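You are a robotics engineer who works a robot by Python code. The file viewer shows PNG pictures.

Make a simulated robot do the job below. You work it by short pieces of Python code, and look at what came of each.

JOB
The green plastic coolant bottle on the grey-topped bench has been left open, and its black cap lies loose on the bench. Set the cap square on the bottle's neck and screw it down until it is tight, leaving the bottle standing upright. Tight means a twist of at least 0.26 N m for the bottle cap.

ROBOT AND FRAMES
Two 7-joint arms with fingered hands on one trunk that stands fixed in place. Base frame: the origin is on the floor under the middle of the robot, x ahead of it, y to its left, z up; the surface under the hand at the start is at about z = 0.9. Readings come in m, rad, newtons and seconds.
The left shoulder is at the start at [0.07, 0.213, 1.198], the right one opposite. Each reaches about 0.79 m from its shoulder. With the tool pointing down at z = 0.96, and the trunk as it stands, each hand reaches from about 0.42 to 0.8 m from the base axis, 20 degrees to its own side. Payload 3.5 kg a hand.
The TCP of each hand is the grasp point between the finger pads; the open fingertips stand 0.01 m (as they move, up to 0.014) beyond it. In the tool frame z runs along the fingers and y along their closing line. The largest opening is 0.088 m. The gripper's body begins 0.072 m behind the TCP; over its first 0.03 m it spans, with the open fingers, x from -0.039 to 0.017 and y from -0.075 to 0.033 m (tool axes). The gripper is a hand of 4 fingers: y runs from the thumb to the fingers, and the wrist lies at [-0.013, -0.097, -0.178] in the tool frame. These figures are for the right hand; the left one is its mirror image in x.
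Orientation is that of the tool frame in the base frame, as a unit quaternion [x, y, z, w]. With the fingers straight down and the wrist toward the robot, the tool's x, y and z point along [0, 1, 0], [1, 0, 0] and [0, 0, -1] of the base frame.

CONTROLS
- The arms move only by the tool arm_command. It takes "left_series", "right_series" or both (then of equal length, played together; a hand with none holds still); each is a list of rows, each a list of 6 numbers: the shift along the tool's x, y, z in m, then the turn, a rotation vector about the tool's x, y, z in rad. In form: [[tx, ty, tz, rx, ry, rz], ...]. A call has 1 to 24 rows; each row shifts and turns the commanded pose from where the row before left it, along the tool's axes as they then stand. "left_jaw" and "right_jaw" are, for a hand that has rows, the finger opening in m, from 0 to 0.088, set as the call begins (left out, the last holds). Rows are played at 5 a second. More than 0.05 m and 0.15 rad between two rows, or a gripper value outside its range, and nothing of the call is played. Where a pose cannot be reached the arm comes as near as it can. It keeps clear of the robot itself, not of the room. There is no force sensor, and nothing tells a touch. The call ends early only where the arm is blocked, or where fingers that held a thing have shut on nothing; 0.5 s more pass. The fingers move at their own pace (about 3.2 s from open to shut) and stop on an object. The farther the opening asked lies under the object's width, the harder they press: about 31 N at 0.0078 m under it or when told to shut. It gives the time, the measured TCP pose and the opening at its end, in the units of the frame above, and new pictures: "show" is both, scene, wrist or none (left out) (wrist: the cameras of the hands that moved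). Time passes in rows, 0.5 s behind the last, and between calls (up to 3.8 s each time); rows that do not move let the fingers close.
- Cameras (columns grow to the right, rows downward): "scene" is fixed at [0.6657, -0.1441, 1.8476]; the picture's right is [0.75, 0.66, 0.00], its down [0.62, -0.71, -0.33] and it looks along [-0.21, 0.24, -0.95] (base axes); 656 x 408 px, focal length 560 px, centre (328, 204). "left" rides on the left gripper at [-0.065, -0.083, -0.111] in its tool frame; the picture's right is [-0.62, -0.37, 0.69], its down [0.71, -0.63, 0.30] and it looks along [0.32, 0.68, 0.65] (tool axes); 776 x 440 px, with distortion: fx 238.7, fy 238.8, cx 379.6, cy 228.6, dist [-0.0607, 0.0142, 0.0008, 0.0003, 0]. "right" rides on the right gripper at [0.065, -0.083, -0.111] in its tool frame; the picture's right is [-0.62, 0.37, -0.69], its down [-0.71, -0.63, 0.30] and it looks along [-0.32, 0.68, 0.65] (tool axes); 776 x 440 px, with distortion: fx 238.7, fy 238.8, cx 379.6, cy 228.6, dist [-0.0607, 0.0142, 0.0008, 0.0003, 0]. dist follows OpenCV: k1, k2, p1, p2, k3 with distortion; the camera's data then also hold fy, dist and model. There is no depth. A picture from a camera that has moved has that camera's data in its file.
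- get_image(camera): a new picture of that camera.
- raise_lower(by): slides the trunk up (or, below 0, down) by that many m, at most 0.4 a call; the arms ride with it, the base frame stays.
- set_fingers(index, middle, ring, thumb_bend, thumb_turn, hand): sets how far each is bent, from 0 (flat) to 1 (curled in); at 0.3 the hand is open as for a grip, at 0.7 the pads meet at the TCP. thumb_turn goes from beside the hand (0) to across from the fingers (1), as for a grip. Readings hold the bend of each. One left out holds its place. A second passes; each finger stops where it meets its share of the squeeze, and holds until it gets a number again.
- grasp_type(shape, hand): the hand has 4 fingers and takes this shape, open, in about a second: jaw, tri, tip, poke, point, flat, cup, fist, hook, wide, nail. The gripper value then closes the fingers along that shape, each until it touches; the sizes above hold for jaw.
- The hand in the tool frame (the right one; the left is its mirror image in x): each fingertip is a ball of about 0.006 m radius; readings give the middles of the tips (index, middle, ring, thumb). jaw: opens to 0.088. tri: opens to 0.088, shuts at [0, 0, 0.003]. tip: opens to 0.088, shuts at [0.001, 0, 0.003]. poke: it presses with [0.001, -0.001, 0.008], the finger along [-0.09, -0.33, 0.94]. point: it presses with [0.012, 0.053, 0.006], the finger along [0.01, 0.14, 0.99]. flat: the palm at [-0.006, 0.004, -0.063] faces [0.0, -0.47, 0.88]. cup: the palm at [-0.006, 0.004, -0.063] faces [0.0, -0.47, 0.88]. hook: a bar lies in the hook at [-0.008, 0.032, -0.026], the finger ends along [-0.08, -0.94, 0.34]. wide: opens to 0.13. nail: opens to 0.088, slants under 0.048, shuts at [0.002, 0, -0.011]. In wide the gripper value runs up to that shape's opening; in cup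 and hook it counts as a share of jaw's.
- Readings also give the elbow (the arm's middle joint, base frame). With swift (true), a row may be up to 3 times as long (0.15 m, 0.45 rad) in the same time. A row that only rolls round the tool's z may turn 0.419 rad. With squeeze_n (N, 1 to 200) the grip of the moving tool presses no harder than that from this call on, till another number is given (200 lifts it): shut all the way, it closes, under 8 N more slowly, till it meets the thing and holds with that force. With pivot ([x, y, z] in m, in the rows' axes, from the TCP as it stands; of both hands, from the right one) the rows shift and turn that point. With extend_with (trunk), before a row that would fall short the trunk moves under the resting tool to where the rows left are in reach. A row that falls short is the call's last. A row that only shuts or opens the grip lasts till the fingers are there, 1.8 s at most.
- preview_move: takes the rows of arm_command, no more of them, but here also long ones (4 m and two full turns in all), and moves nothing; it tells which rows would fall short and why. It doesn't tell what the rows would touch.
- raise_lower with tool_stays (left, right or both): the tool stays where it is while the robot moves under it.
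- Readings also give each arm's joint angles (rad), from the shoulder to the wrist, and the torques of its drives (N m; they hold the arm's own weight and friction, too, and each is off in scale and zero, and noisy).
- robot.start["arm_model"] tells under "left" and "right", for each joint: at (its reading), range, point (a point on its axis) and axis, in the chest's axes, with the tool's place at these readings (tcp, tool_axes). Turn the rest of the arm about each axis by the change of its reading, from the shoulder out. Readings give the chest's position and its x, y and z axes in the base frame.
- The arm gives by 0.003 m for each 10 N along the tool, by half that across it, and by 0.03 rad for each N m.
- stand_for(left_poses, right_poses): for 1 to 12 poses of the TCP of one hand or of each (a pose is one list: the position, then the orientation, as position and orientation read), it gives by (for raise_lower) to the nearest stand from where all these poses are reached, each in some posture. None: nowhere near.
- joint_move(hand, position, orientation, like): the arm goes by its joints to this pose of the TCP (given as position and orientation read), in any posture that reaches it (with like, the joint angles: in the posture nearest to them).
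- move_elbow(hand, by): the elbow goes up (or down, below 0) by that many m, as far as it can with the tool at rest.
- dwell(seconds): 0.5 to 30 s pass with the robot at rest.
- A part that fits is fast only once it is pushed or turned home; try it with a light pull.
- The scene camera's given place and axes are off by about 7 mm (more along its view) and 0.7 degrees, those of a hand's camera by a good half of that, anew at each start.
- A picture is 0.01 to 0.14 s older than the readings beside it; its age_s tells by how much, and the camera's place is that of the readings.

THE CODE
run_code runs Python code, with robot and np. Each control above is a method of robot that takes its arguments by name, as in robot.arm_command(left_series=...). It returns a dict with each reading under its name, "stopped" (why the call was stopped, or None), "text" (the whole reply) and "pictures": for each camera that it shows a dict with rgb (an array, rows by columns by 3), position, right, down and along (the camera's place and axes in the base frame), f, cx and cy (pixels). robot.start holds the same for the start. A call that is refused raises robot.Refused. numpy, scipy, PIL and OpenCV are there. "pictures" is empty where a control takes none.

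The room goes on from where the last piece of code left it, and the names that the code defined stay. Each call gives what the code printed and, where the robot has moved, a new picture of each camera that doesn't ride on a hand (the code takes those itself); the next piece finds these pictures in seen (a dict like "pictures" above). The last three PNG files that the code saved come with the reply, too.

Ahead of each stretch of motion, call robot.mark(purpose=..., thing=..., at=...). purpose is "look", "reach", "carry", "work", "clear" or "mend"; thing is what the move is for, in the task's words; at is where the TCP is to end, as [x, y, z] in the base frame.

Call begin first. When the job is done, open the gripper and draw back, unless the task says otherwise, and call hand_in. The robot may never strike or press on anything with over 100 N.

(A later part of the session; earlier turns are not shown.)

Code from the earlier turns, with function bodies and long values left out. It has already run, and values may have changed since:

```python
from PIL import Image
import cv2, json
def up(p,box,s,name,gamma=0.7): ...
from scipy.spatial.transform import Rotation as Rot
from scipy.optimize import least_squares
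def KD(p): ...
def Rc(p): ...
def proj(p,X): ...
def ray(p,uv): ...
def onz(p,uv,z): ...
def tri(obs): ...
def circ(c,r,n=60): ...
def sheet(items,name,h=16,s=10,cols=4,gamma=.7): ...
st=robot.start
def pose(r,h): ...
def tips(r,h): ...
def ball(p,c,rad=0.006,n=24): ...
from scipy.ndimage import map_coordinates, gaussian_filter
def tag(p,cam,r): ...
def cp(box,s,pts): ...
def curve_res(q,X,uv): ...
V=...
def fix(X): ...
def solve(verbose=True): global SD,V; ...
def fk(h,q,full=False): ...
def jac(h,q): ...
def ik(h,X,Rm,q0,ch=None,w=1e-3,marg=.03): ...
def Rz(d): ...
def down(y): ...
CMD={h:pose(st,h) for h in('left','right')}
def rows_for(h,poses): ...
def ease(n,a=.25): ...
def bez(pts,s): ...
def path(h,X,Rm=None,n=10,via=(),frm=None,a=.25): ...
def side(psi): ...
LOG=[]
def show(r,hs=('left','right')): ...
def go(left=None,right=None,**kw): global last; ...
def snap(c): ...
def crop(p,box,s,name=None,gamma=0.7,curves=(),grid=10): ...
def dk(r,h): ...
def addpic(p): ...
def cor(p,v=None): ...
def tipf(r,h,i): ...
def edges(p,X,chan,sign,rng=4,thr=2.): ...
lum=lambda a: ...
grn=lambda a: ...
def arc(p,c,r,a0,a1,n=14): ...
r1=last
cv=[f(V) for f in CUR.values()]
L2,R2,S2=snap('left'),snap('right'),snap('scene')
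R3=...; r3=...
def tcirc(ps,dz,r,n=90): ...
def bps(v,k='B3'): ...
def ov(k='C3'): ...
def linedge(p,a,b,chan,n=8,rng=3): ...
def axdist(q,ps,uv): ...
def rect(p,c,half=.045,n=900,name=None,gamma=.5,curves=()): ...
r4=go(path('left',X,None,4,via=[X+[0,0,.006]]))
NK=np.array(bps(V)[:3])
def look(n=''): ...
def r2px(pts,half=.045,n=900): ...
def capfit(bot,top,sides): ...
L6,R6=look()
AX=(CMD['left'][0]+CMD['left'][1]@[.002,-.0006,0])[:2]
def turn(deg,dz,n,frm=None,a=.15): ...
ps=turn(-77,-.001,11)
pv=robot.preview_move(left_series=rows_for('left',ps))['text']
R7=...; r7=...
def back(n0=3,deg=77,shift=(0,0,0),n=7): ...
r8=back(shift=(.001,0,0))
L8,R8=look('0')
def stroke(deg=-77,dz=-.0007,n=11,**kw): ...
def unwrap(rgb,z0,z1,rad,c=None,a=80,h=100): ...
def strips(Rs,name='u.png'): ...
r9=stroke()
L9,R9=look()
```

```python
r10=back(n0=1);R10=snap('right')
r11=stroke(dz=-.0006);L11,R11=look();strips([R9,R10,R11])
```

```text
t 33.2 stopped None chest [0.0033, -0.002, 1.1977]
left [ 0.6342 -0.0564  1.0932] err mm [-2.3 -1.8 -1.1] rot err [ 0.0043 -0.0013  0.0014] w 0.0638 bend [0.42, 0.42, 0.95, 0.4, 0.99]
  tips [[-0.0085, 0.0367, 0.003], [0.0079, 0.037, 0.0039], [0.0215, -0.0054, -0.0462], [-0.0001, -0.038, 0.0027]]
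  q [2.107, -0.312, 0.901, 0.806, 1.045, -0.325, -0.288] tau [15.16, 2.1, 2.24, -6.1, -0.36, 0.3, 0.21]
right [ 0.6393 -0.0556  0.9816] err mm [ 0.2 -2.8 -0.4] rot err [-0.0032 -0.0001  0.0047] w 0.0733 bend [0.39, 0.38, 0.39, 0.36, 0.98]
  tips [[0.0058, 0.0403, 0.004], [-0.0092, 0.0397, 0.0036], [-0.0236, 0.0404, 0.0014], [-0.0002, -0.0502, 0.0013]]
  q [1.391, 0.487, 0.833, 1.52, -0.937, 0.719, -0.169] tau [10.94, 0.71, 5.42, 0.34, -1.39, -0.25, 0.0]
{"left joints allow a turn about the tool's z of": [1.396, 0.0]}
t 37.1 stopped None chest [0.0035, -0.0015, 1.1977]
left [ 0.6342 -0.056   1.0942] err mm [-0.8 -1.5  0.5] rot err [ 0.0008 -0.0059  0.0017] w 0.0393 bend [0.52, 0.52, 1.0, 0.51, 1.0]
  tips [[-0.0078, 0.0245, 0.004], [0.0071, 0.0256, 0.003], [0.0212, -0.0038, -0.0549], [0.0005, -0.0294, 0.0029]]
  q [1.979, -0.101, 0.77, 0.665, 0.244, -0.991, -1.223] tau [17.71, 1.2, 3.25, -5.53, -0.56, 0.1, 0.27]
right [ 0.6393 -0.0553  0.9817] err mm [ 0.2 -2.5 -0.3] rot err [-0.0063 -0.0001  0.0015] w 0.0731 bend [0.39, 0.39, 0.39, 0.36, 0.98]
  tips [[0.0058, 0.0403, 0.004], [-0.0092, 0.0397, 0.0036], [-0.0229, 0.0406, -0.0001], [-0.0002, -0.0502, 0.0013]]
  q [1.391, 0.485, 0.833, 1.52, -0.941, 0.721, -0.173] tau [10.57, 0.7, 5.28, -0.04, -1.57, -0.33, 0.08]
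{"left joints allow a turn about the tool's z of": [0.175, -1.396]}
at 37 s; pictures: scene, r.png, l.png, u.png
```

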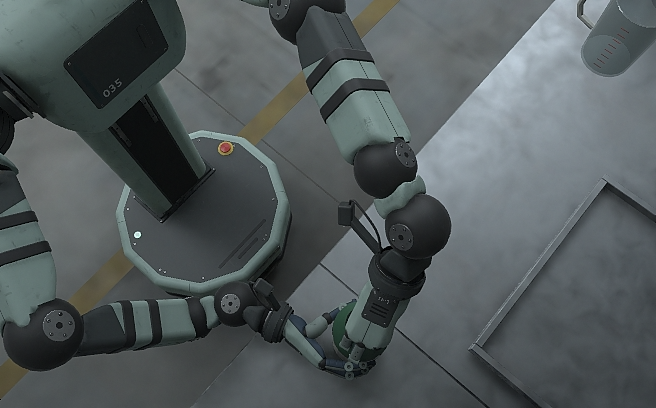

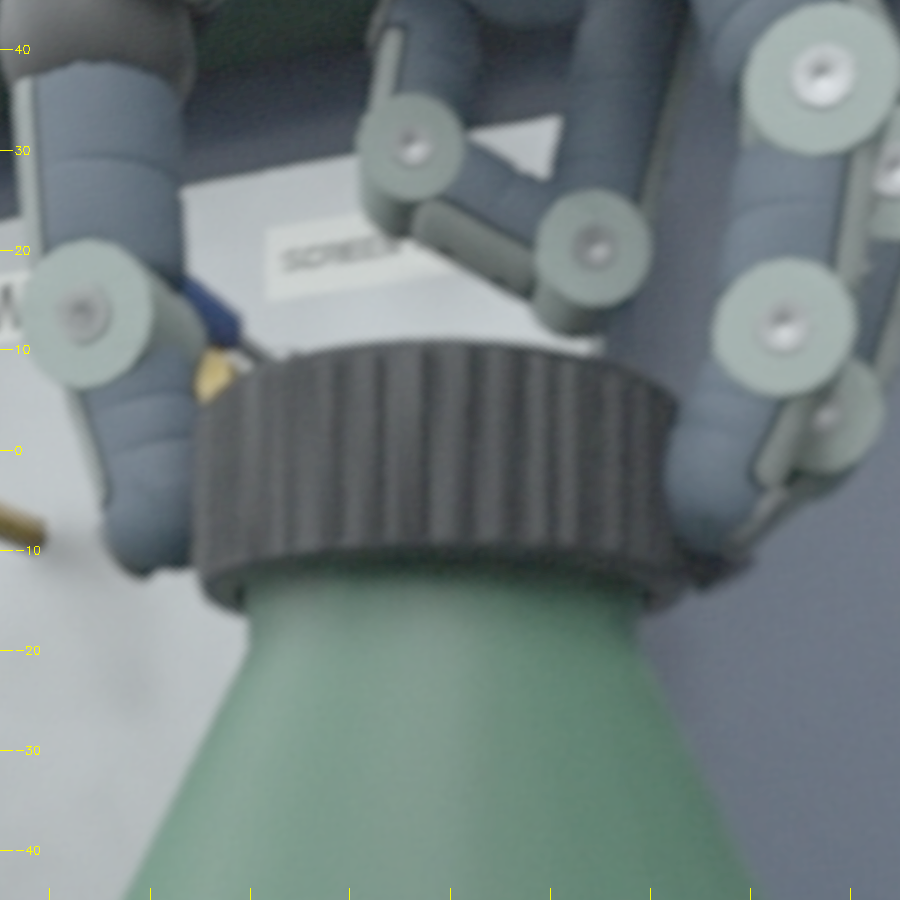

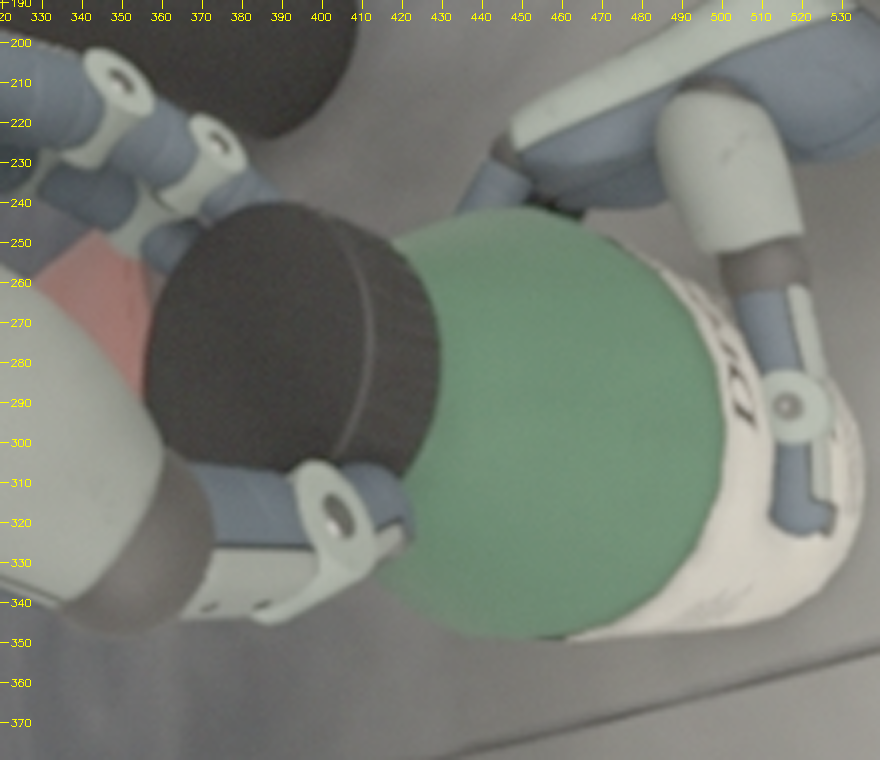

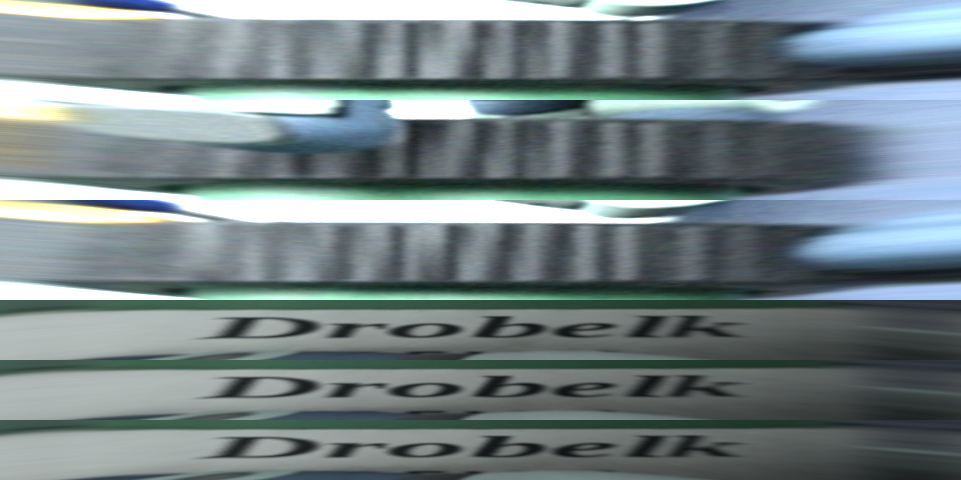

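```python
r12=back(n0=1);R12=snap('right')
r13=stroke(-50,-.0005,8);L13,R13=look();strips([R11,R12,R13])
```

```text
t 40.8 stopped None chest [0.005, -0.0015, 1.1974]
left [ 0.6332 -0.0564  1.093 ] err mm [-3.3 -1.8 -0.7] rot err [-0.0028 -0.0001  0.0014] w 0.0647 bend [0.42, 0.41, 0.95, 0.41, 0.99]
  tips [[-0.0071, 0.0374, 0.0048], [0.0079, 0.0369, 0.0041], [0.0207, -0.006, -0.0462], [-0.0003, -0.0384, 0.0031]]
  q [2.107, -0.305, 0.904, 0.815, 1.04, -0.321, -0.279] tau [15.31, 2.56, 2.32, -6.05, -0.2, 0.3, 0.28]
right [ 0.6393 -0.0555  0.9816] err mm [ 0.2 -2.7 -0.4] rot err [-0.0038  0.0012  0.0015] w 0.0733 bend [0.39, 0.38, 0.39, 0.36, 0.98]
  tips [[0.0058, 0.0403, 0.004], [-0.0092, 0.0397, 0.0036], [-0.0229, 0.0406, -0.0001], [-0.0002, -0.0502, 0.0013]]
  q [1.391, 0.485, 0.833, 1.52, -0.937, 0.721, -0.169] tau [10.99, 0.61, 5.57, -0.16, -1.58, -0.24, 0.09]
{"left joints allow a turn about the tool's z of": [1.396, 0.0]}
t 44.1 stopped None chest [0.0042, -0.001, 1.1986]
left [ 0.6334 -0.0549  1.093 ] err mm [-2.1 -0.2 -0.2] rot err [-0.0004 -0.0045  0.0094] w 0.0395 bend [0.51, 0.52, 1.0, 0.54, 0.98]
  tips [[-0.0067, 0.0261, 0.0029], [0.0085, 0.0255, 0.0031], [0.0216, -0.0035, -0.0549], [-0.0052, -0.0289, 0.0018]]
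  q [2.079, -0.028, 0.93, 0.974, 0.56, -0.529, -0.969] tau [16.66, 0.64, 4.67, -4.09, -0.94, -0.47, -0.05]
right [ 0.6388 -0.0569  0.9824] err mm [-0.3 -4.1  0.4] rot err [-0.0038 -0.002  -0.0099] w 0.0733 bend [0.39, 0.39, 0.39, 0.36, 0.98]
  tips [[0.0058, 0.0403, 0.004], [-0.0092, 0.0397, 0.0036], [-0.0229, 0.0406, -0.0001], [-0.0002, -0.0502, 0.0013]]
  q [1.388, 0.485, 0.833, 1.524, -0.948, 0.735, -0.182] tau [10.46, -0.22, 5.37, -0.28, -1.31, -0.39, 0.02]
{"left joints allow a turn about the tool's z of": [0.524, -0.873]}
at 44 s; pictures: scene, r.png, l.png, u.png
```

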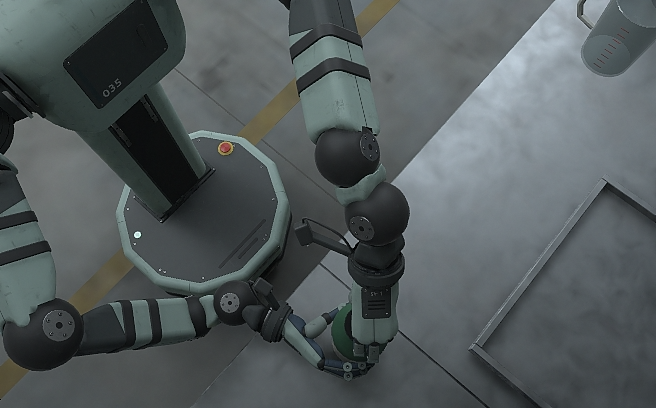

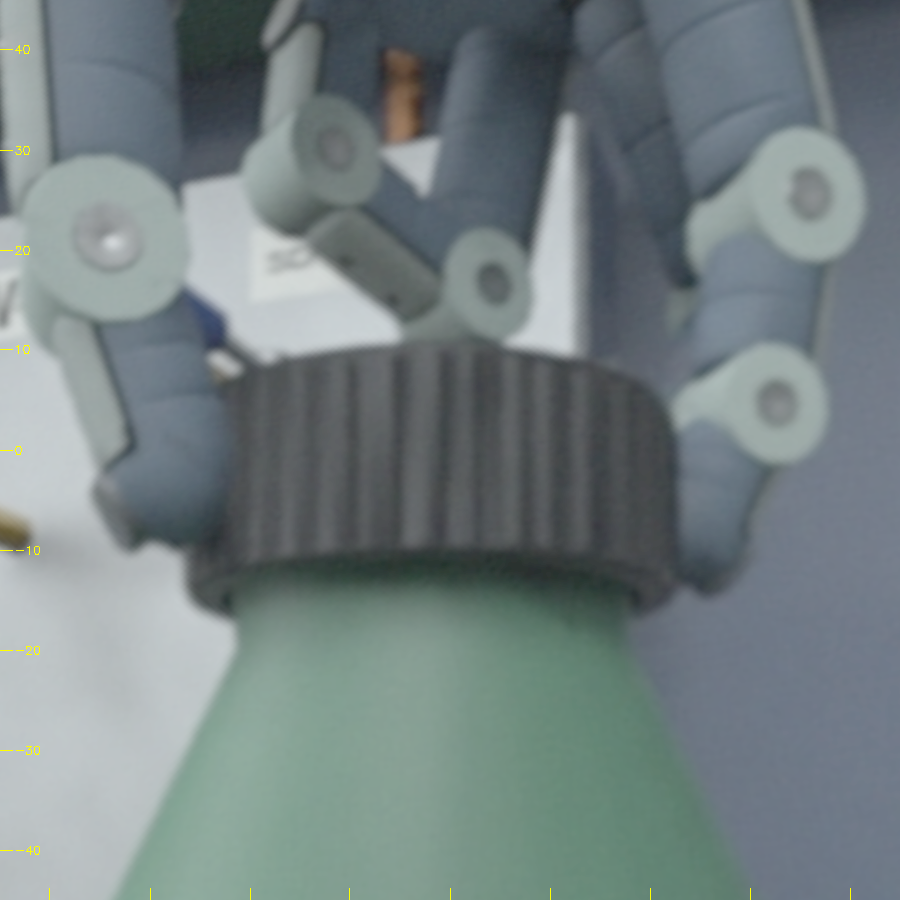

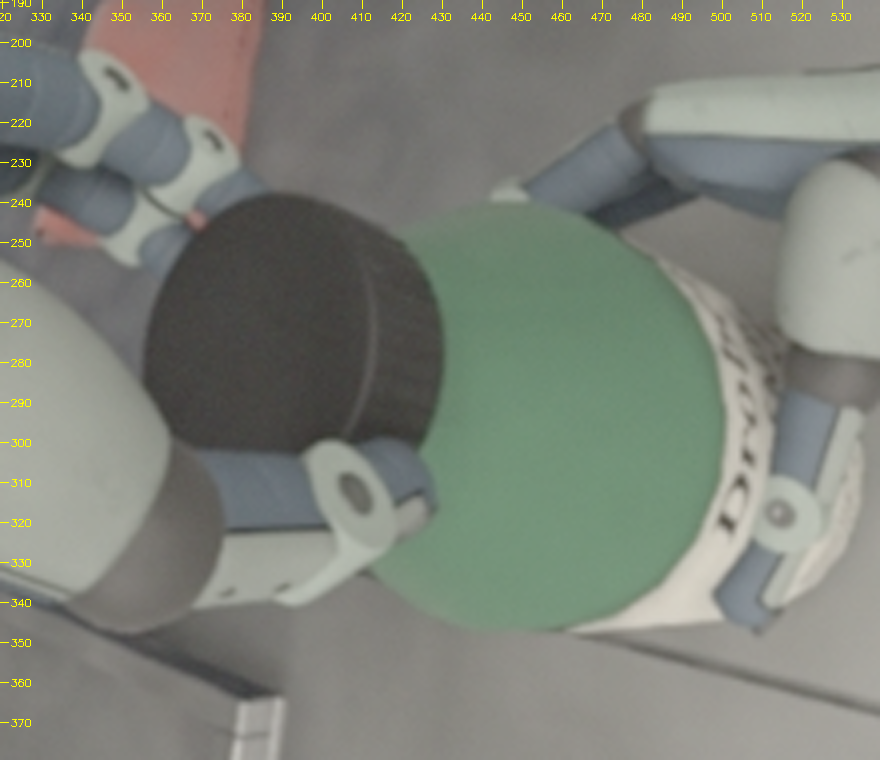

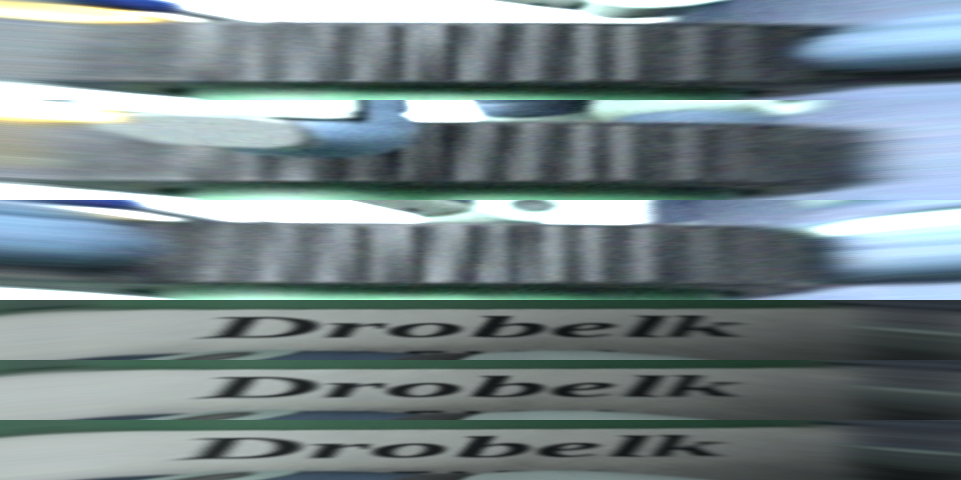

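```python
r14=go(turn(-12,0,4));L14,R14=look();strips([R12,R13,R14])
for r in(r13,r14):
    print(jac('left',r['left_joint angles'])[5],jac('right',r['right_joint angles'])[5])
```

```text
t 45.4 stopped None chest [0.0044, -0.0009, 1.1986]
left [ 0.6347 -0.0541  1.0929] err mm [-0.6  0.5 -0.3] rot err [0.0014 0.0025 0.0139] w 0.0397 bend [0.53, 0.52, 1.0, 0.55, 1.0]
  tips [[-0.008, 0.0251, 0.0032], [0.0068, 0.0255, 0.0031], [0.0216, -0.0035, -0.0549], [0.0027, -0.0294, 0.0014]]
  q [2.042, -0.045, 0.88, 0.86, 0.454, -0.717, -1.119] tau [16.73, -1.61, 4.95, -4.52, -1.42, -0.66, 0.02]
right [ 0.6381 -0.0588  0.9835] err mm [-1.  -6.   1.5] rot err [-0.0044 -0.0007 -0.0156] w 0.0778 bend [0.4, 0.4, 0.4, 0.34, 0.98]
  tips [[0.0041, 0.0387, 0.0031], [-0.0089, 0.039, 0.0039], [-0.024, 0.0393, 0.0008], [-0.0002, -0.0502, 0.0013]]
  q [1.388, 0.487, 0.833, 1.524, -0.948, 0.735, -0.18] tau [10.24, -1.51, 5.36, 0.58, -1.13, -1.16, -0.09]
{"left joints allow a turn about the tool's z of": [0.349, -1.047]}
[-0.0001  0.8724 -0.4887 -0.691   0.7036  0.4973  0.7933] [-0.0001 -0.9838 -0.1586  0.6719  0.1244 -0.985   0.0054]
[-0.0001  0.8899 -0.4558 -0.6727  0.7258  0.5412  0.7971] [-0.0001 -0.9838 -0.1584  0.6716  0.1243 -0.985   0.0053]
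at 45 s; pictures: scene, r.png, l.png, u.png
```

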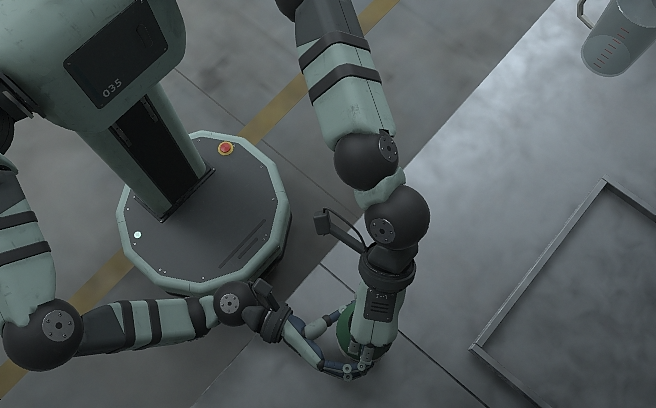

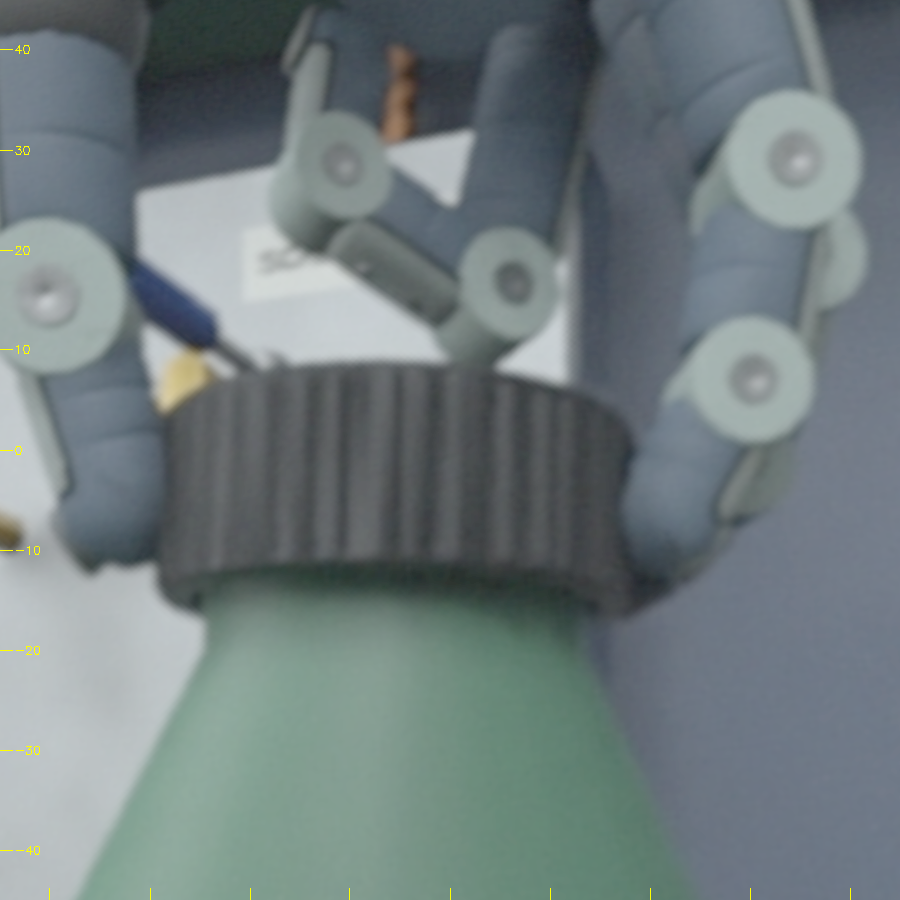

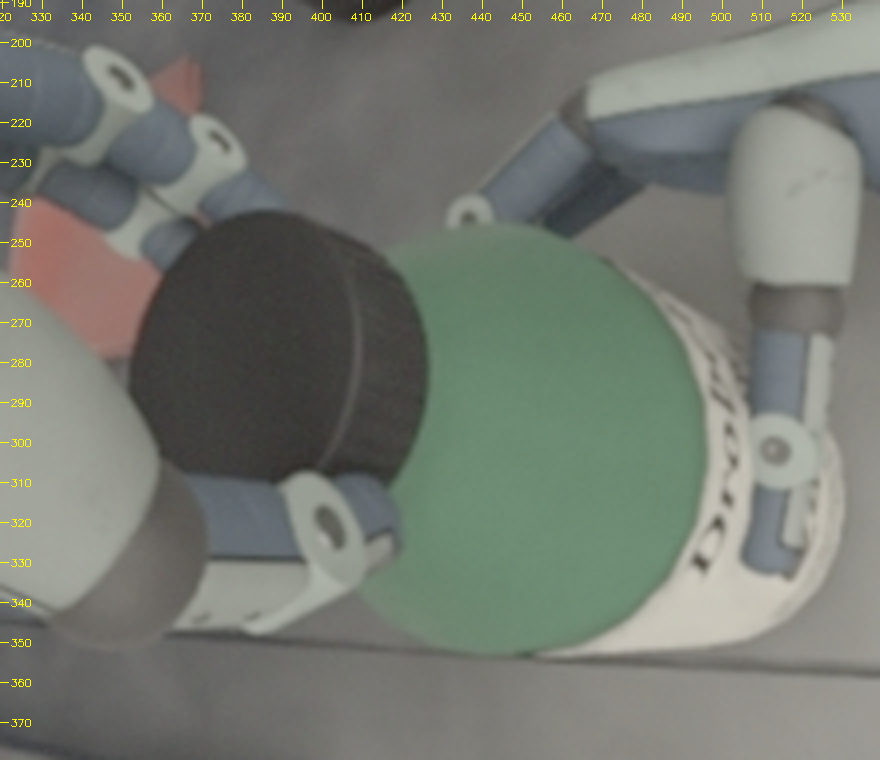

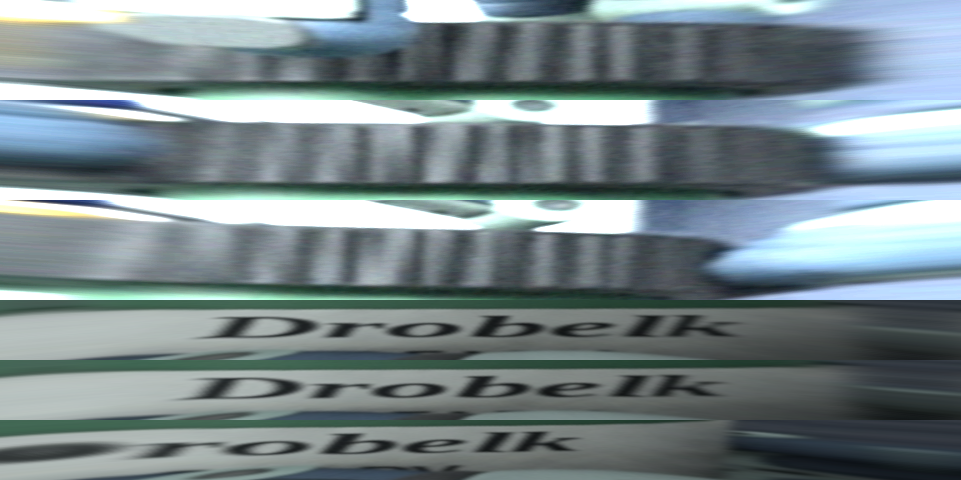

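```python
def botfit(Rx,Lx=None,x0=None,verbose=True):
    x=np.r_[NK,0,0] if x0 is None else np.array(x0)
    dt=V['lab'][0]-V['neck'][0];db=V['lab'][1]-V['neck'][0];rad=V['lab'][2]
    for rng in(12,5,3):
        ctr=lambda dz:x[:3]+Rot.from_rotvec([x[3],x[4],0]).apply([0,0,dz])
        e1=edges(Rx,arc(Rx,ctr(dt),rad,-65,65,24),grn,-1,rng,1);e2=edges(Rx,arc(Rx,ctr(db),rad,-35,25,12),lum,-1,min(rng,8),2)
        q=cor(Rx)
        e3=edges(Lx,arc(Lx,ctr(dt),rad,-60,60,16),grn,-1,rng,1) if Lx is not None else None
        f=lambda x:np.r_[curve_res(q,tcirc(x,dt,rad),e1),curve_res(q,tcirc(x,db,rad),e2),(x[2]-NK[2])/.001,x[3:]/.05,curve_res(cor(Lx),tcirc(x,dt,rad),e3) if Lx is not None else []]
        x=least_squares(f,x,x_scale=.001,loss='soft_l1').x
    if verbose: print('neck shift mm',(x[:3]-NK)*1e3,'tilt',x[3:])
    return x
ims=[]
for Rx,Lx in((R11,L11),(R13,L13),(R14,L14)):
    x=botfit(Rx,Lx)
    ims.append(crop(cor(Rx),(160,60,500,420),2,grid=50,curves=[tcirc(x,V['lab'][i]-V['neck'][0],.042) for i in(0,1)]+[tcirc(x,-.02,.0195)]))
Image.fromarray(np.hstack(ims)).save('r.png')
S14=snap('scene')
Image.fromarray(np.hstack([crop(cor(s),(280,270,420,408),5,curves=cv[:3]) for s in(S2,S14)])).save('s.png')
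for h in('left','right'):
  print(h)
  for c,r in LOG: print(r['time_s'],np.array(r[h+'_joint torques']),Rot.from_matrix(pose(r,h)[1]@c[h][1].T).as_rotvec())
```

```text
neck shift mm [ 0.9578  1.0465 -1.0972] tilt [-0.0068  0.0047]
neck shift mm [-1.2423  0.4873 -0.7725] tilt [-0.0055 -0.0085]
Traceback (most recent call last):
  File "code25", line 16, in <module>
    x=botfit(Rx,Lx)
  File "code25", line 11, in botfit
    x=least_squares(f,x,x_scale=.001,loss='soft_l1').x
      ~~~~~~~~~~~~~^^^^^^^^^^^^^^^^^^^^^^^^^^^^^^^^^
  File "code25", line 10, in <lambda>
    f=lambda x:np.r_[curve_res(q,tcirc(x,dt,rad),e1),curve_res(q,tcirc(x,db,rad),e2),(x[2]-NK[2])/.001,x[3:]/.05,curve_res(cor(Lx),tcirc(x,dt,rad),e3) if Lx is not None else []]
                                                     ~~~~~~~~~^^^^^^^^^^^^^^^^^^^^^^
  File "code5", line 19, in curve_res
    t=np.clip(((uv[:,None]-a)*d).sum(2)/(d*d).sum(1),0,1)
                ~~~~~~~~~~^~
ValueError: operands could not be broadcast together with shapes (0,1) (90,2)
at 45 s; pictures: none, as the robot has not moved
```

```python
ims=ims[:2]+[crop(cor(R14),(160,60,500,420),2,grid=50,curves=cv[:3])]
Image.fromarray(np.hstack(ims[1:])).save('r.png')
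S14=snap('scene')
Image.fromarray(np.hstack([crop(cor(s),(280,270,420,408),5,curves=cv[:3]) for s in(S2,S14)])).save('s.png')
crop(cor(R14),(0,0,776,440),2,'f.png',grid=50)
for h in('left','right'):
  print(h)
  for c,r in LOG: print(r['time_s'],np.array(r[h+'_joint torques']),Rot.from_matrix(pose(r,h)[1]@c[h][1].T).as_rotvec())
```

```text
left
7.0 [15.99 -1.72  5.14 -4.13 -0.34  0.22  0.24] [0.0014 0.0014 0.    ]
8.7 [16.05 -1.43  4.89 -3.47 -0.43  0.35  0.27] [ 0.0014  0.0014 -0.    ]
10.2 [15.92 -1.88  4.91 -3.82 -0.43  0.3   0.27] [ 0.0014  0.0014 -0.    ]
14.6 [15.31  2.4   1.82 -6.21 -0.27  0.28  0.28] [-0.0015  0.0014  0.0014]
15.7 [15.36  3.35  2.29 -5.69 -0.3   0.4   0.28] [0.0014 0.0015 0.0014]
17.4 [15.73  3.06  2.27 -5.6  -0.26  0.39  0.28] [ 0.  0. -0.]
18.3 [14.67  3.13  2.13 -5.19  0.07  0.17  0.22] [ 0.0001 -0.0028  0.0014]
20.9 [17.03  0.81  1.96 -5.67 -0.32  0.03  0.13] [0.     0.     0.0017]
25.2 [15.43  3.07  2.33 -5.56 -0.35  0.42  0.24] [-0.0043  0.0013 -0.    ]
29.1 [18.11  0.37  3.16 -6.16 -0.56 -0.05  0.28] [ 0.0042 -0.0014  0.0057]
33.2 [15.16  2.1   2.24 -6.1  -0.36  0.3   0.21] [ 0.0043 -0.0013  0.0014]
37.1 [17.71  1.2   3.25 -5.53 -0.56  0.1   0.27] [ 0.0008 -0.0059  0.0017]
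40.8 [15.31  2.56  2.32 -6.05 -0.2   0.3   0.28] [-0.0028 -0.0001  0.0014]
44.1 [16.66  0.64  4.67 -4.09 -0.94 -0.47 -0.05] [-0.0004 -0.0045  0.0094]
45.4 [16.73 -1.61  4.95 -4.52 -1.42 -0.66  0.02] [0.0014 0.0025 0.0139]
right
7.0 [10.74  0.82  5.15 -0.13 -1.41 -0.15 -0.01] [-0.0038  0.0012  0.004 ]
8.7 [10.88  0.57  5.27  0.18 -1.36 -0.14 -0.02] [-0.0044 -0.0007  0.0034]
10.2 [10.5   0.16  5.17  0.25 -1.41 -0.49  0.03] [-0.0038  0.0012  0.004 ]
14.6 [10.62  1.16  5.11 -0.08 -1.5  -0.12  0.04] [-0.0038  0.0012  0.004 ]
15.7 [10.56  0.95  5.11 -0.12 -1.53 -0.02  0.02] [-0.0038  0.0012  0.004 ]
17.4 [10.32  0.5   5.14  0.04 -1.52 -0.08  0.04] [-0.005  -0.0026  0.0015]
18.3 [10.47  0.62  5.26  0.06 -1.66 -0.17 -0.01] [-0.0051  0.0005  0.0028]
20.9 [10.45  0.49  5.19 -0.04 -1.48 -0.32  0.09] [-0.0057 -0.0014  0.0022]
25.2 [10.61  0.85  4.91  0.22 -1.51 -0.28 -0.02] [-0.0057 -0.0014  0.0022]
29.1 [10.25  0.4   5.05 -0.27 -1.42 -0.11 -0.05] [-0.0063 -0.0001  0.0015]
33.2 [10.94  0.71  5.42  0.34 -1.39 -0.25  0.  ] [-0.0032 -0.0001  0.0047]
37.1 [10.57  0.7   5.28 -0.04 -1.57 -0.33  0.08] [-0.0063 -0.0001  0.0015]
40.8 [10.99  0.61  5.57 -0.16 -1.58 -0.24  0.09] [-0.0038  0.0012  0.0015]
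44.1 [10.46 -0.22  5.37 -0.28 -1.31 -0.39  0.02] [-0.0038 -0.002  -0.0099]
45.4 [10.24 -1.51  5.36  0.58 -1.13 -1.16 -0.09] [-0.0044 -0.0007 -0.0156]
at 45 s; pictures: r.png, s.png, f.png
```

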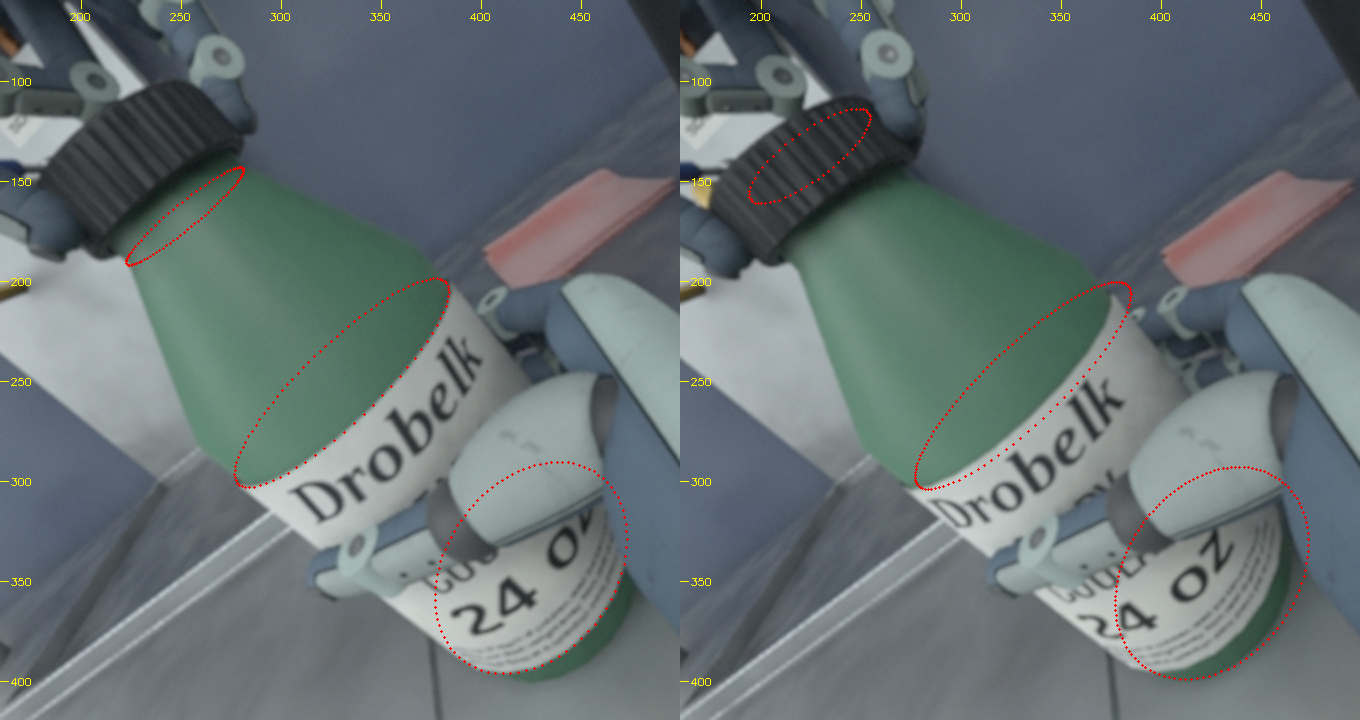

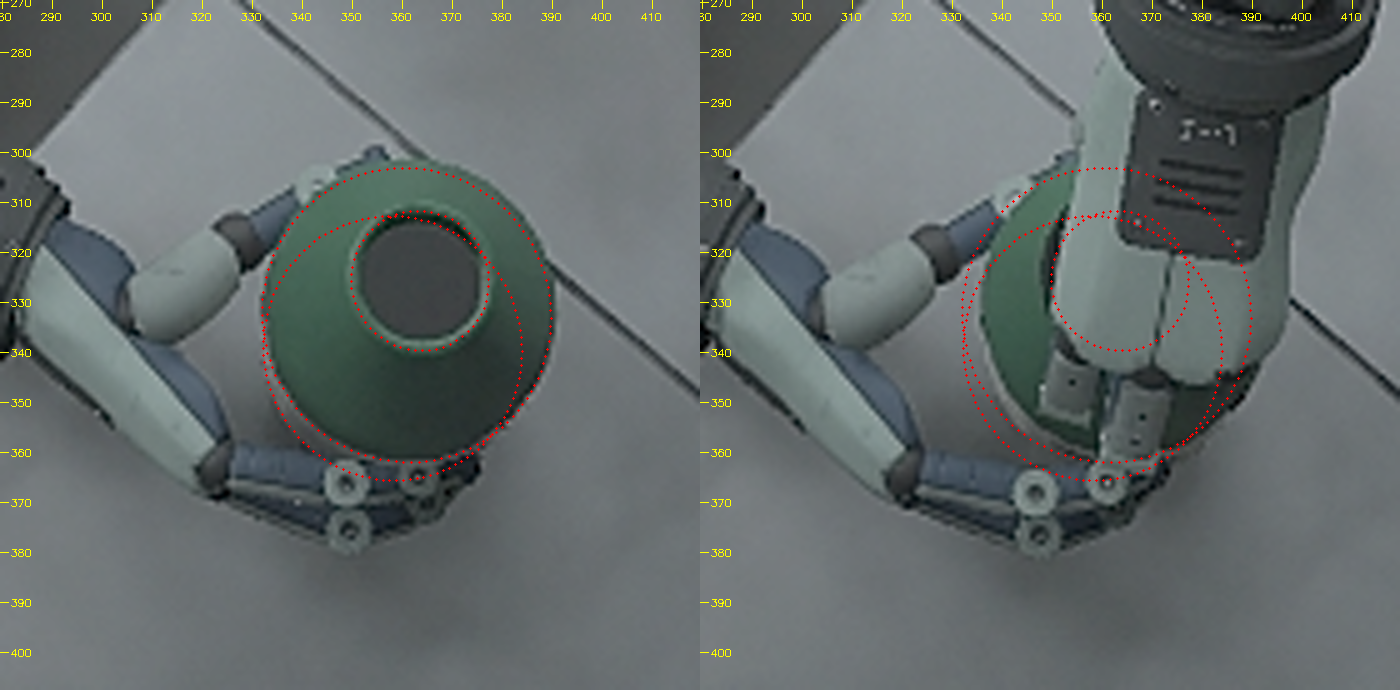

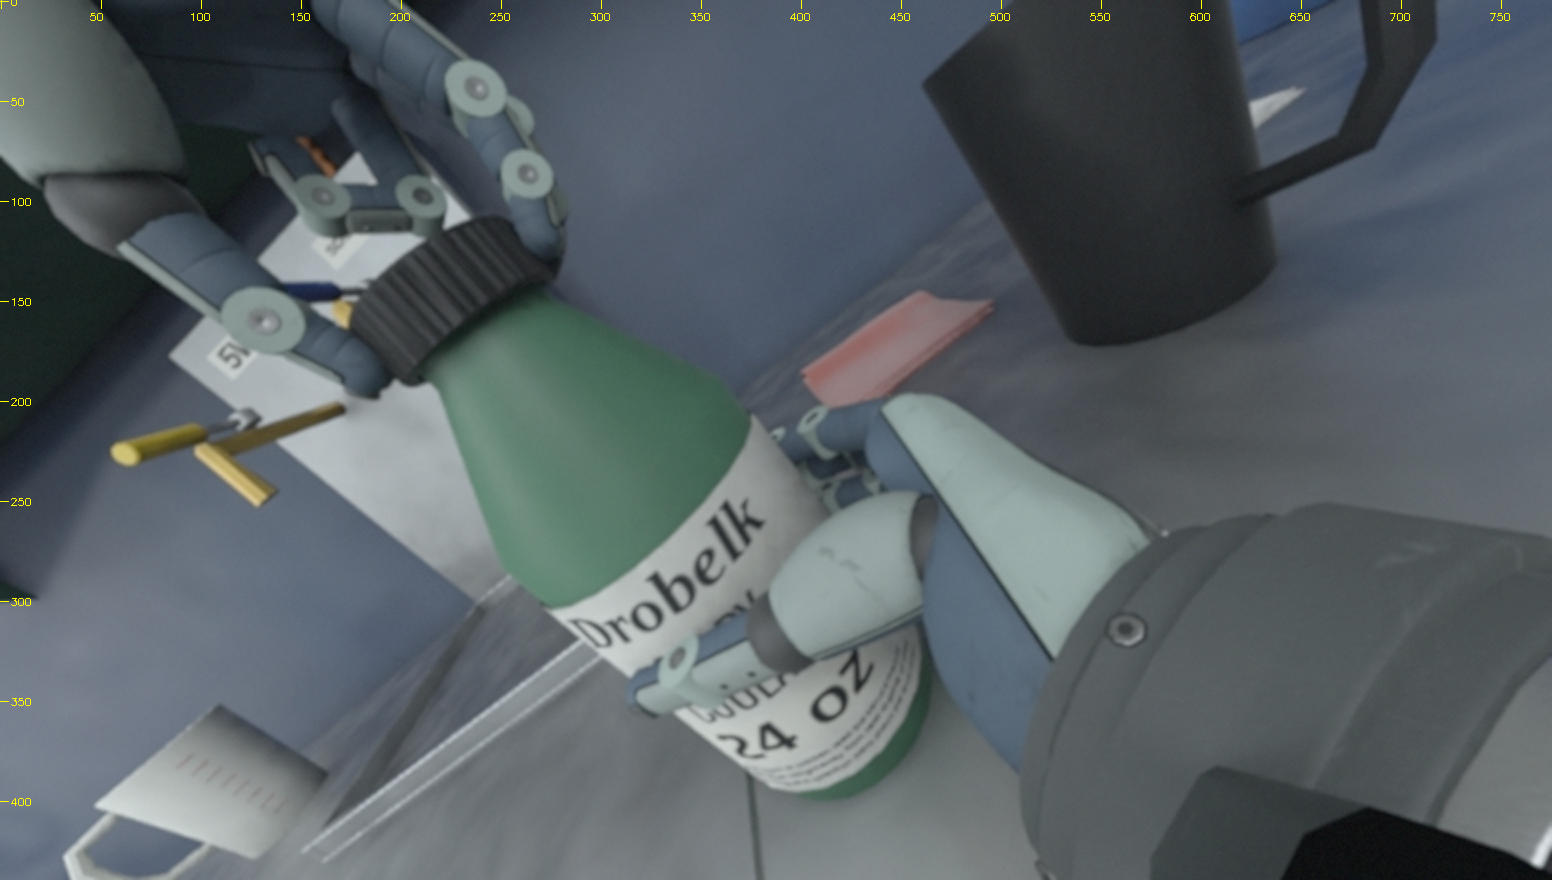

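```python
dt=V['lab'][0]-V['neck'][0];db=V['lab'][1]-V['neck'][0]
q=cor(R14)
e1=cp((0,0),2,[(560,608),(600,596),(650,563),(700,514),(735,463),(750,425)]);e2=cp((0,0),2,[(800,790),(840,784),(880,756),(908,715),(921,670)])
x=least_squares(lambda x:np.r_[curve_res(q,tcirc(x,dt,.042),e1),curve_res(q,tcirc(x,db,.042),e2),(x[2]-NK[2])/.002,(x[:2]-NK[:2])/.002],np.r_[NK,0,0],x_scale=.001).x
print(x)
XB={11:botfit(R11,L11),12:botfit(R12),13:botfit(R13,L13),14:botfit(R14,L14,x)}
def unwrap2(p,x,z0,z1,rad,a=70,h=80):
    q=cor(p);d=cor(R3)['position']-NK;a0=np.arctan2(d[1],d[0])
    A,Z=np.meshgrid(a0+np.radians(np.linspace(-a,a,a*16+1)),np.linspace(z1,z0,h))
    X=np.stack([rad*np.cos(A),rad*np.sin(A),Z],-1).reshape(-1,3)@Rot.from_rotvec([x[3],x[4],0]).as_matrix().T+x[:3]
    uv=proj(q,X).reshape(h,-1,2).astype(np.float32);return cv2.remap(p['rgb'],uv[...,0],uv[...,1],cv2.INTER_CUBIC)
def neckfix(p,x):
    # shift the axis sideways so that it lies midway between the shoulder outlines just under the cap
    q=cor(p);ax=Rot.from_rotvec([x[3],x[4],0]).apply([0,0,1]);c=x[:3]-.023*ax;d=c-q['position'];rt=np.cross(d,ax);rt/=np.linalg.norm(rt)
    s=np.arange(-.032,.032,.0001);im=gaussian_filter(grn(p['rgb'].astype(float)),.8)
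    pr=sum(map_coordinates(im,proj(q,c+k*ax+s[:,None]*rt)[:,::-1].T,order=1) for k in(-.002,-.001,0,.001));g=np.gradient(pr)
    y=x.copy();o=(s[g.argmax()]+s[g.argmin()])/2;y[:3]+=rt*o;return y
RS={11:R11,12:R12,13:R13,14:R14}
def strips2(keys):
    a=[np.clip(unwrap2(RS[k],neckfix(RS[k],XB[k]),-.02,.006,.0243).astype(float)*4,0,255).astype(np.uint8) for k in keys]
    b=[unwrap2(RS[k],XB[k],dt-.028,dt+.003,.042) for k in keys]
    Image.fromarray(np.vstack(a+b)).save('u.png')
    for nm,ims,rows in(('cap',a,slice(35,58)),('label',b,slice(15,60))):
        pr=[im[rows].astype(float).mean((0,2)) for im in ims];pr=[gaussian_filter(p,3)-gaussian_filter(p,30) for p in pr]
        for i in range(1,len(keys)):
            sc=[]
            for s in range(-80,440):
                u=np.arange(230,890);u=u[(u+s>230)&(u+s<890)];sc.append((np.corrcoef(pr[i][u],pr[i-1][u+s])[0,1],s/8))
            sc=np.array(sc);pk=[j for j in range(1,len(sc)-1) if sc[j,0]>max(sc[j-1,0],sc[j+1,0])]
            print(nm,keys[i-1],'->',keys[i],'cw deg',[(float(sc[j,1]),round(float(sc[j,0]),2)) for j in sorted(pk,key=lambda j:-sc[j,0])[:4]])
strips2([11,13,14])
def greg(h,q):
    T,Ro,p,a=fk(h,q,True);pts=[(2,(p[2]+p[3])/2),(3,(p[3]+p[4])/2),(4,(p[4]+p[5])/2),(5,p[6]),(6,p[6]),(6,p[6]+Ro[:,0]*.05),(6,p[6]+Ro[:,1]*.05),(6,p[6]+Ro[:,2]*.05)]
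    return np.array([[np.cross(a[j],X-p[j])[2]*9.81 if j<=k else 0 for k,X in pts] for j in range(7)])
SG=np.array([.3,.35,.2,.2,.07,.1,.035])
def wrench(h,r,free):
    A=np.vstack([np.c_[greg(h,f[h+'_joint angles']),np.eye(7)]/SG[:,None] for f in free]);b=np.concatenate([np.array(f[h+'_joint torques'])/SG for f in free])
    pri=np.r_[[1/1.5]*8,1/SG/3];th=np.linalg.lstsq(np.vstack([A,np.diag(pri)]),np.r_[b,np.zeros(15)],rcond=None)[0]
    q=r[h+'_joint angles'];d=np.array(r[h+'_joint torques'])-np.c_[greg(h,q),np.eye(7)]@th
    pw=np.array([10,10,10,.1,.1,2]) if h=='left' else np.array([10,10,10,.5,.5,2])
    M=np.vstack([jac(h,q).T/SG[:,None],np.diag(1/pw)]);w=np.linalg.lstsq(M,np.r_[d/SG,np.zeros(6)],rcond=None)[0]
    return w,np.sqrt(np.linalg.inv(M.T@M)[5,5]),(A@th-b).std()
FL=[st,r1,LOG[1][1],r3,r4,r8,r10,r12];FR=[st,r1,r3,r4,r8,r10,r12]
for r in(r7,r9,r11,r13,r14): print(r['time_s'],wrench('left',r,FL),wrench('right',r,FR))
```

```text
[ 0.6349 -0.0517  1.0959  0.0197 -0.0344]
neck shift mm [ 0.9578  1.0465 -1.0972] tilt [-0.0068  0.0047]
neck shift mm [ 0.0431  1.4093 -0.7996] tilt [-0.0043  0.0012]
neck shift mm [-1.2423  0.4873 -0.7725] tilt [-0.0055 -0.0085]
neck shift mm [1.6625 3.6464 1.5171] tilt [ 0.0188 -0.0251]
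cap 11 -> 13 cw deg [(21.875, 0.82), (3.875, 0.79), (40.25, 0.75), (30.875, 0.72)]
cap 13 -> 14 cw deg [(18.0, 0.85), (35.25, 0.8), (44.125, 0.72), (52.75, 0.69)]
label 11 -> 13 cw deg [(0.5, 0.94), (33.75, 0.53), (26.375, 0.51), (8.375, 0.51)]
label 13 -> 14 cw deg [(16.875, 0.96), (43.125, 0.61), (-8.75, 0.52), (24.125, 0.47)]
20.9 (array([ 0.2975,  1.4368, -0.8702,  0.0151, -0.0013, -0.1116]), np.float64(0.06718539331530705), np.float64(0.8581473655460068)) (array([ 0.8859,  0.5155, -1.0413,  0.1812, -0.2192,  0.1127]), np.float64(0.19561751450326037), np.float64(0.8435782602501332))
29.1 (array([-0.7031,  0.1963,  1.6183, -0.0016,  0.0104, -0.0017]), np.float64(0.0666018707351198), np.float64(0.8581473655460068)) (array([ 0.9217,  1.1073, -1.8229,  0.1523, -0.4773, -0.2165]), np.float64(0.19590654187702108), np.float64(0.8435782602501332))
37.1 (array([-0.3762,  0.0533,  0.5907, -0.068 , -0.0045, -0.005 ]), np.float64(0.06701673267377896), np.float64(0.8581473655460068)) (array([ 0.4106,  0.0445, -0.5649,  0.1478, -0.206 ,  0.1476]), np.float64(0.19578274752998442), np.float64(0.8435782602501332))
44.1 (array([-2.7346,  0.0652,  0.6275, -0.0455, -0.025 , -0.455 ]), np.float64(0.06520113256913318), np.float64(0.8581473655460068)) (array([ 3.1217,  2.3799, -2.0815,  0.2204, -0.4328,  0.0313]), np.float64(0.19731388055311602), np.float64(0.8435782602501332))
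45.4 (array([-1.8461, -2.8729,  0.3009, -0.0225,  0.0403, -0.4717]), np.float64(0.06538441435463359), np.float64(0.8581473655460068)) (array([ 2.2262,  3.7785, -2.0006,  0.1277, -0.4505,  0.4657]), np.float64(0.19731795478252054), np.float64(0.8435782602501332))
at 45 s; pictures: u.png
```

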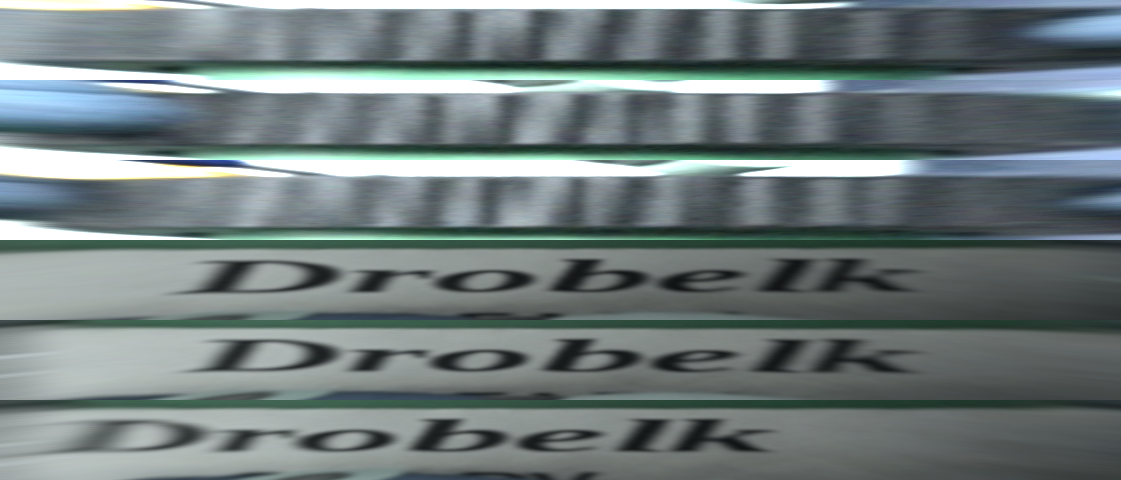

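```python
p0=CMD['left'][0];E=[.54,.14,1.21]
ps=[CMD['left']]+path('left',E,down(-15),13,via=[p0+[0,0,.06],p0+[-.02,.02,.10]])
pv=robot.preview_move(left_series=rows_for('left',ps))['text'];print(pv)
if 'every row is in reach' in pv:
    robot.mark(purpose='clear',thing='black cap',at=E)
    r15=go(ps,left_jaw=.08)
    R15,L15,S15=snap('right'),snap('left'),snap('scene')
    crop(cor(R15),(160,60,500,420),3,'r.png',grid=50);crop(cor(S15),(280,270,420,408),5,'s.png',curves=cv[:3])
    XB[15]=botfit(R15,None,XB[14]);RS[15]=R15;strips2([13,14,15])
```

```text
every row is in reach
left fingertips at the last pose, as now bent (base frame): [[0.56, 0.124, 1.206], [0.565, 0.139, 1.206], [0.54, 0.16, 1.264], [0.511, 0.148, 1.207]]
t 50.5 stopped None chest [0.0042, -0.001, 1.1983]
left [0.5387 0.1377 1.2088] err mm [-1.3 -2.3 -1.2] rot err [ 0.0044  0.0008 -0.0048] w 0.0803 bend [0.33, 0.34, 0.95, 0.33, 0.98]
  tips [[-0.0073, 0.0465, 0.0022], [0.0071, 0.0451, 0.004], [0.0207, -0.006, -0.0469], [0.0008, -0.0468, 0.0025]]
  q [2.583, 0.499, 0.96, 1.672, 0.97, -0.351, -0.602] tau [11.52, -2.97, 4.69, -5.52, -0.53, 0.27, 0.27]
right [ 0.6376 -0.0553  0.9815] err mm [-1.5 -2.5 -0.5] rot err [-0.0063 -0.0001  0.0015] w 0.0777 bend [0.41, 0.4, 0.41, 0.34, 0.98]
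  tips [[0.0041, 0.0374, 0.0033], [-0.0089, 0.039, 0.0039], [-0.0233, 0.0382, 0.0011], [-0.0001, -0.048, 0.002]]
  q [1.388, 0.485, 0.833, 1.515, -0.937, 0.716, -0.168] tau [10.83, 0.3, 5.47, -0.02, -1.62, -0.03, -0.04]
{"left joints allow a turn about the tool's z of": [2.094, -1.396]}
neck shift mm [ 6.4477  9.7768 -0.3083] tilt [-0.0039  0.0031]
cap 13 -> 14 cw deg [(18.0, 0.85), (35.25, 0.8), (44.125, 0.72), (52.75, 0.69)]
cap 14 -> 15 cw deg [(-0.875, 0.94), (53.0, 0.6), (44.625, 0.58), (17.375, 0.55)]
label 13 -> 14 cw deg [(16.875, 0.96), (43.125, 0.61), (-8.75, 0.52), (24.125, 0.47)]
label 14 -> 15 cw deg [(-1.75, 0.98), (24.125, 0.53), (-8.875, 0.49), (31.375, 0.46)]
at 51 s; pictures: scene, r.png, s.png, u.png
```

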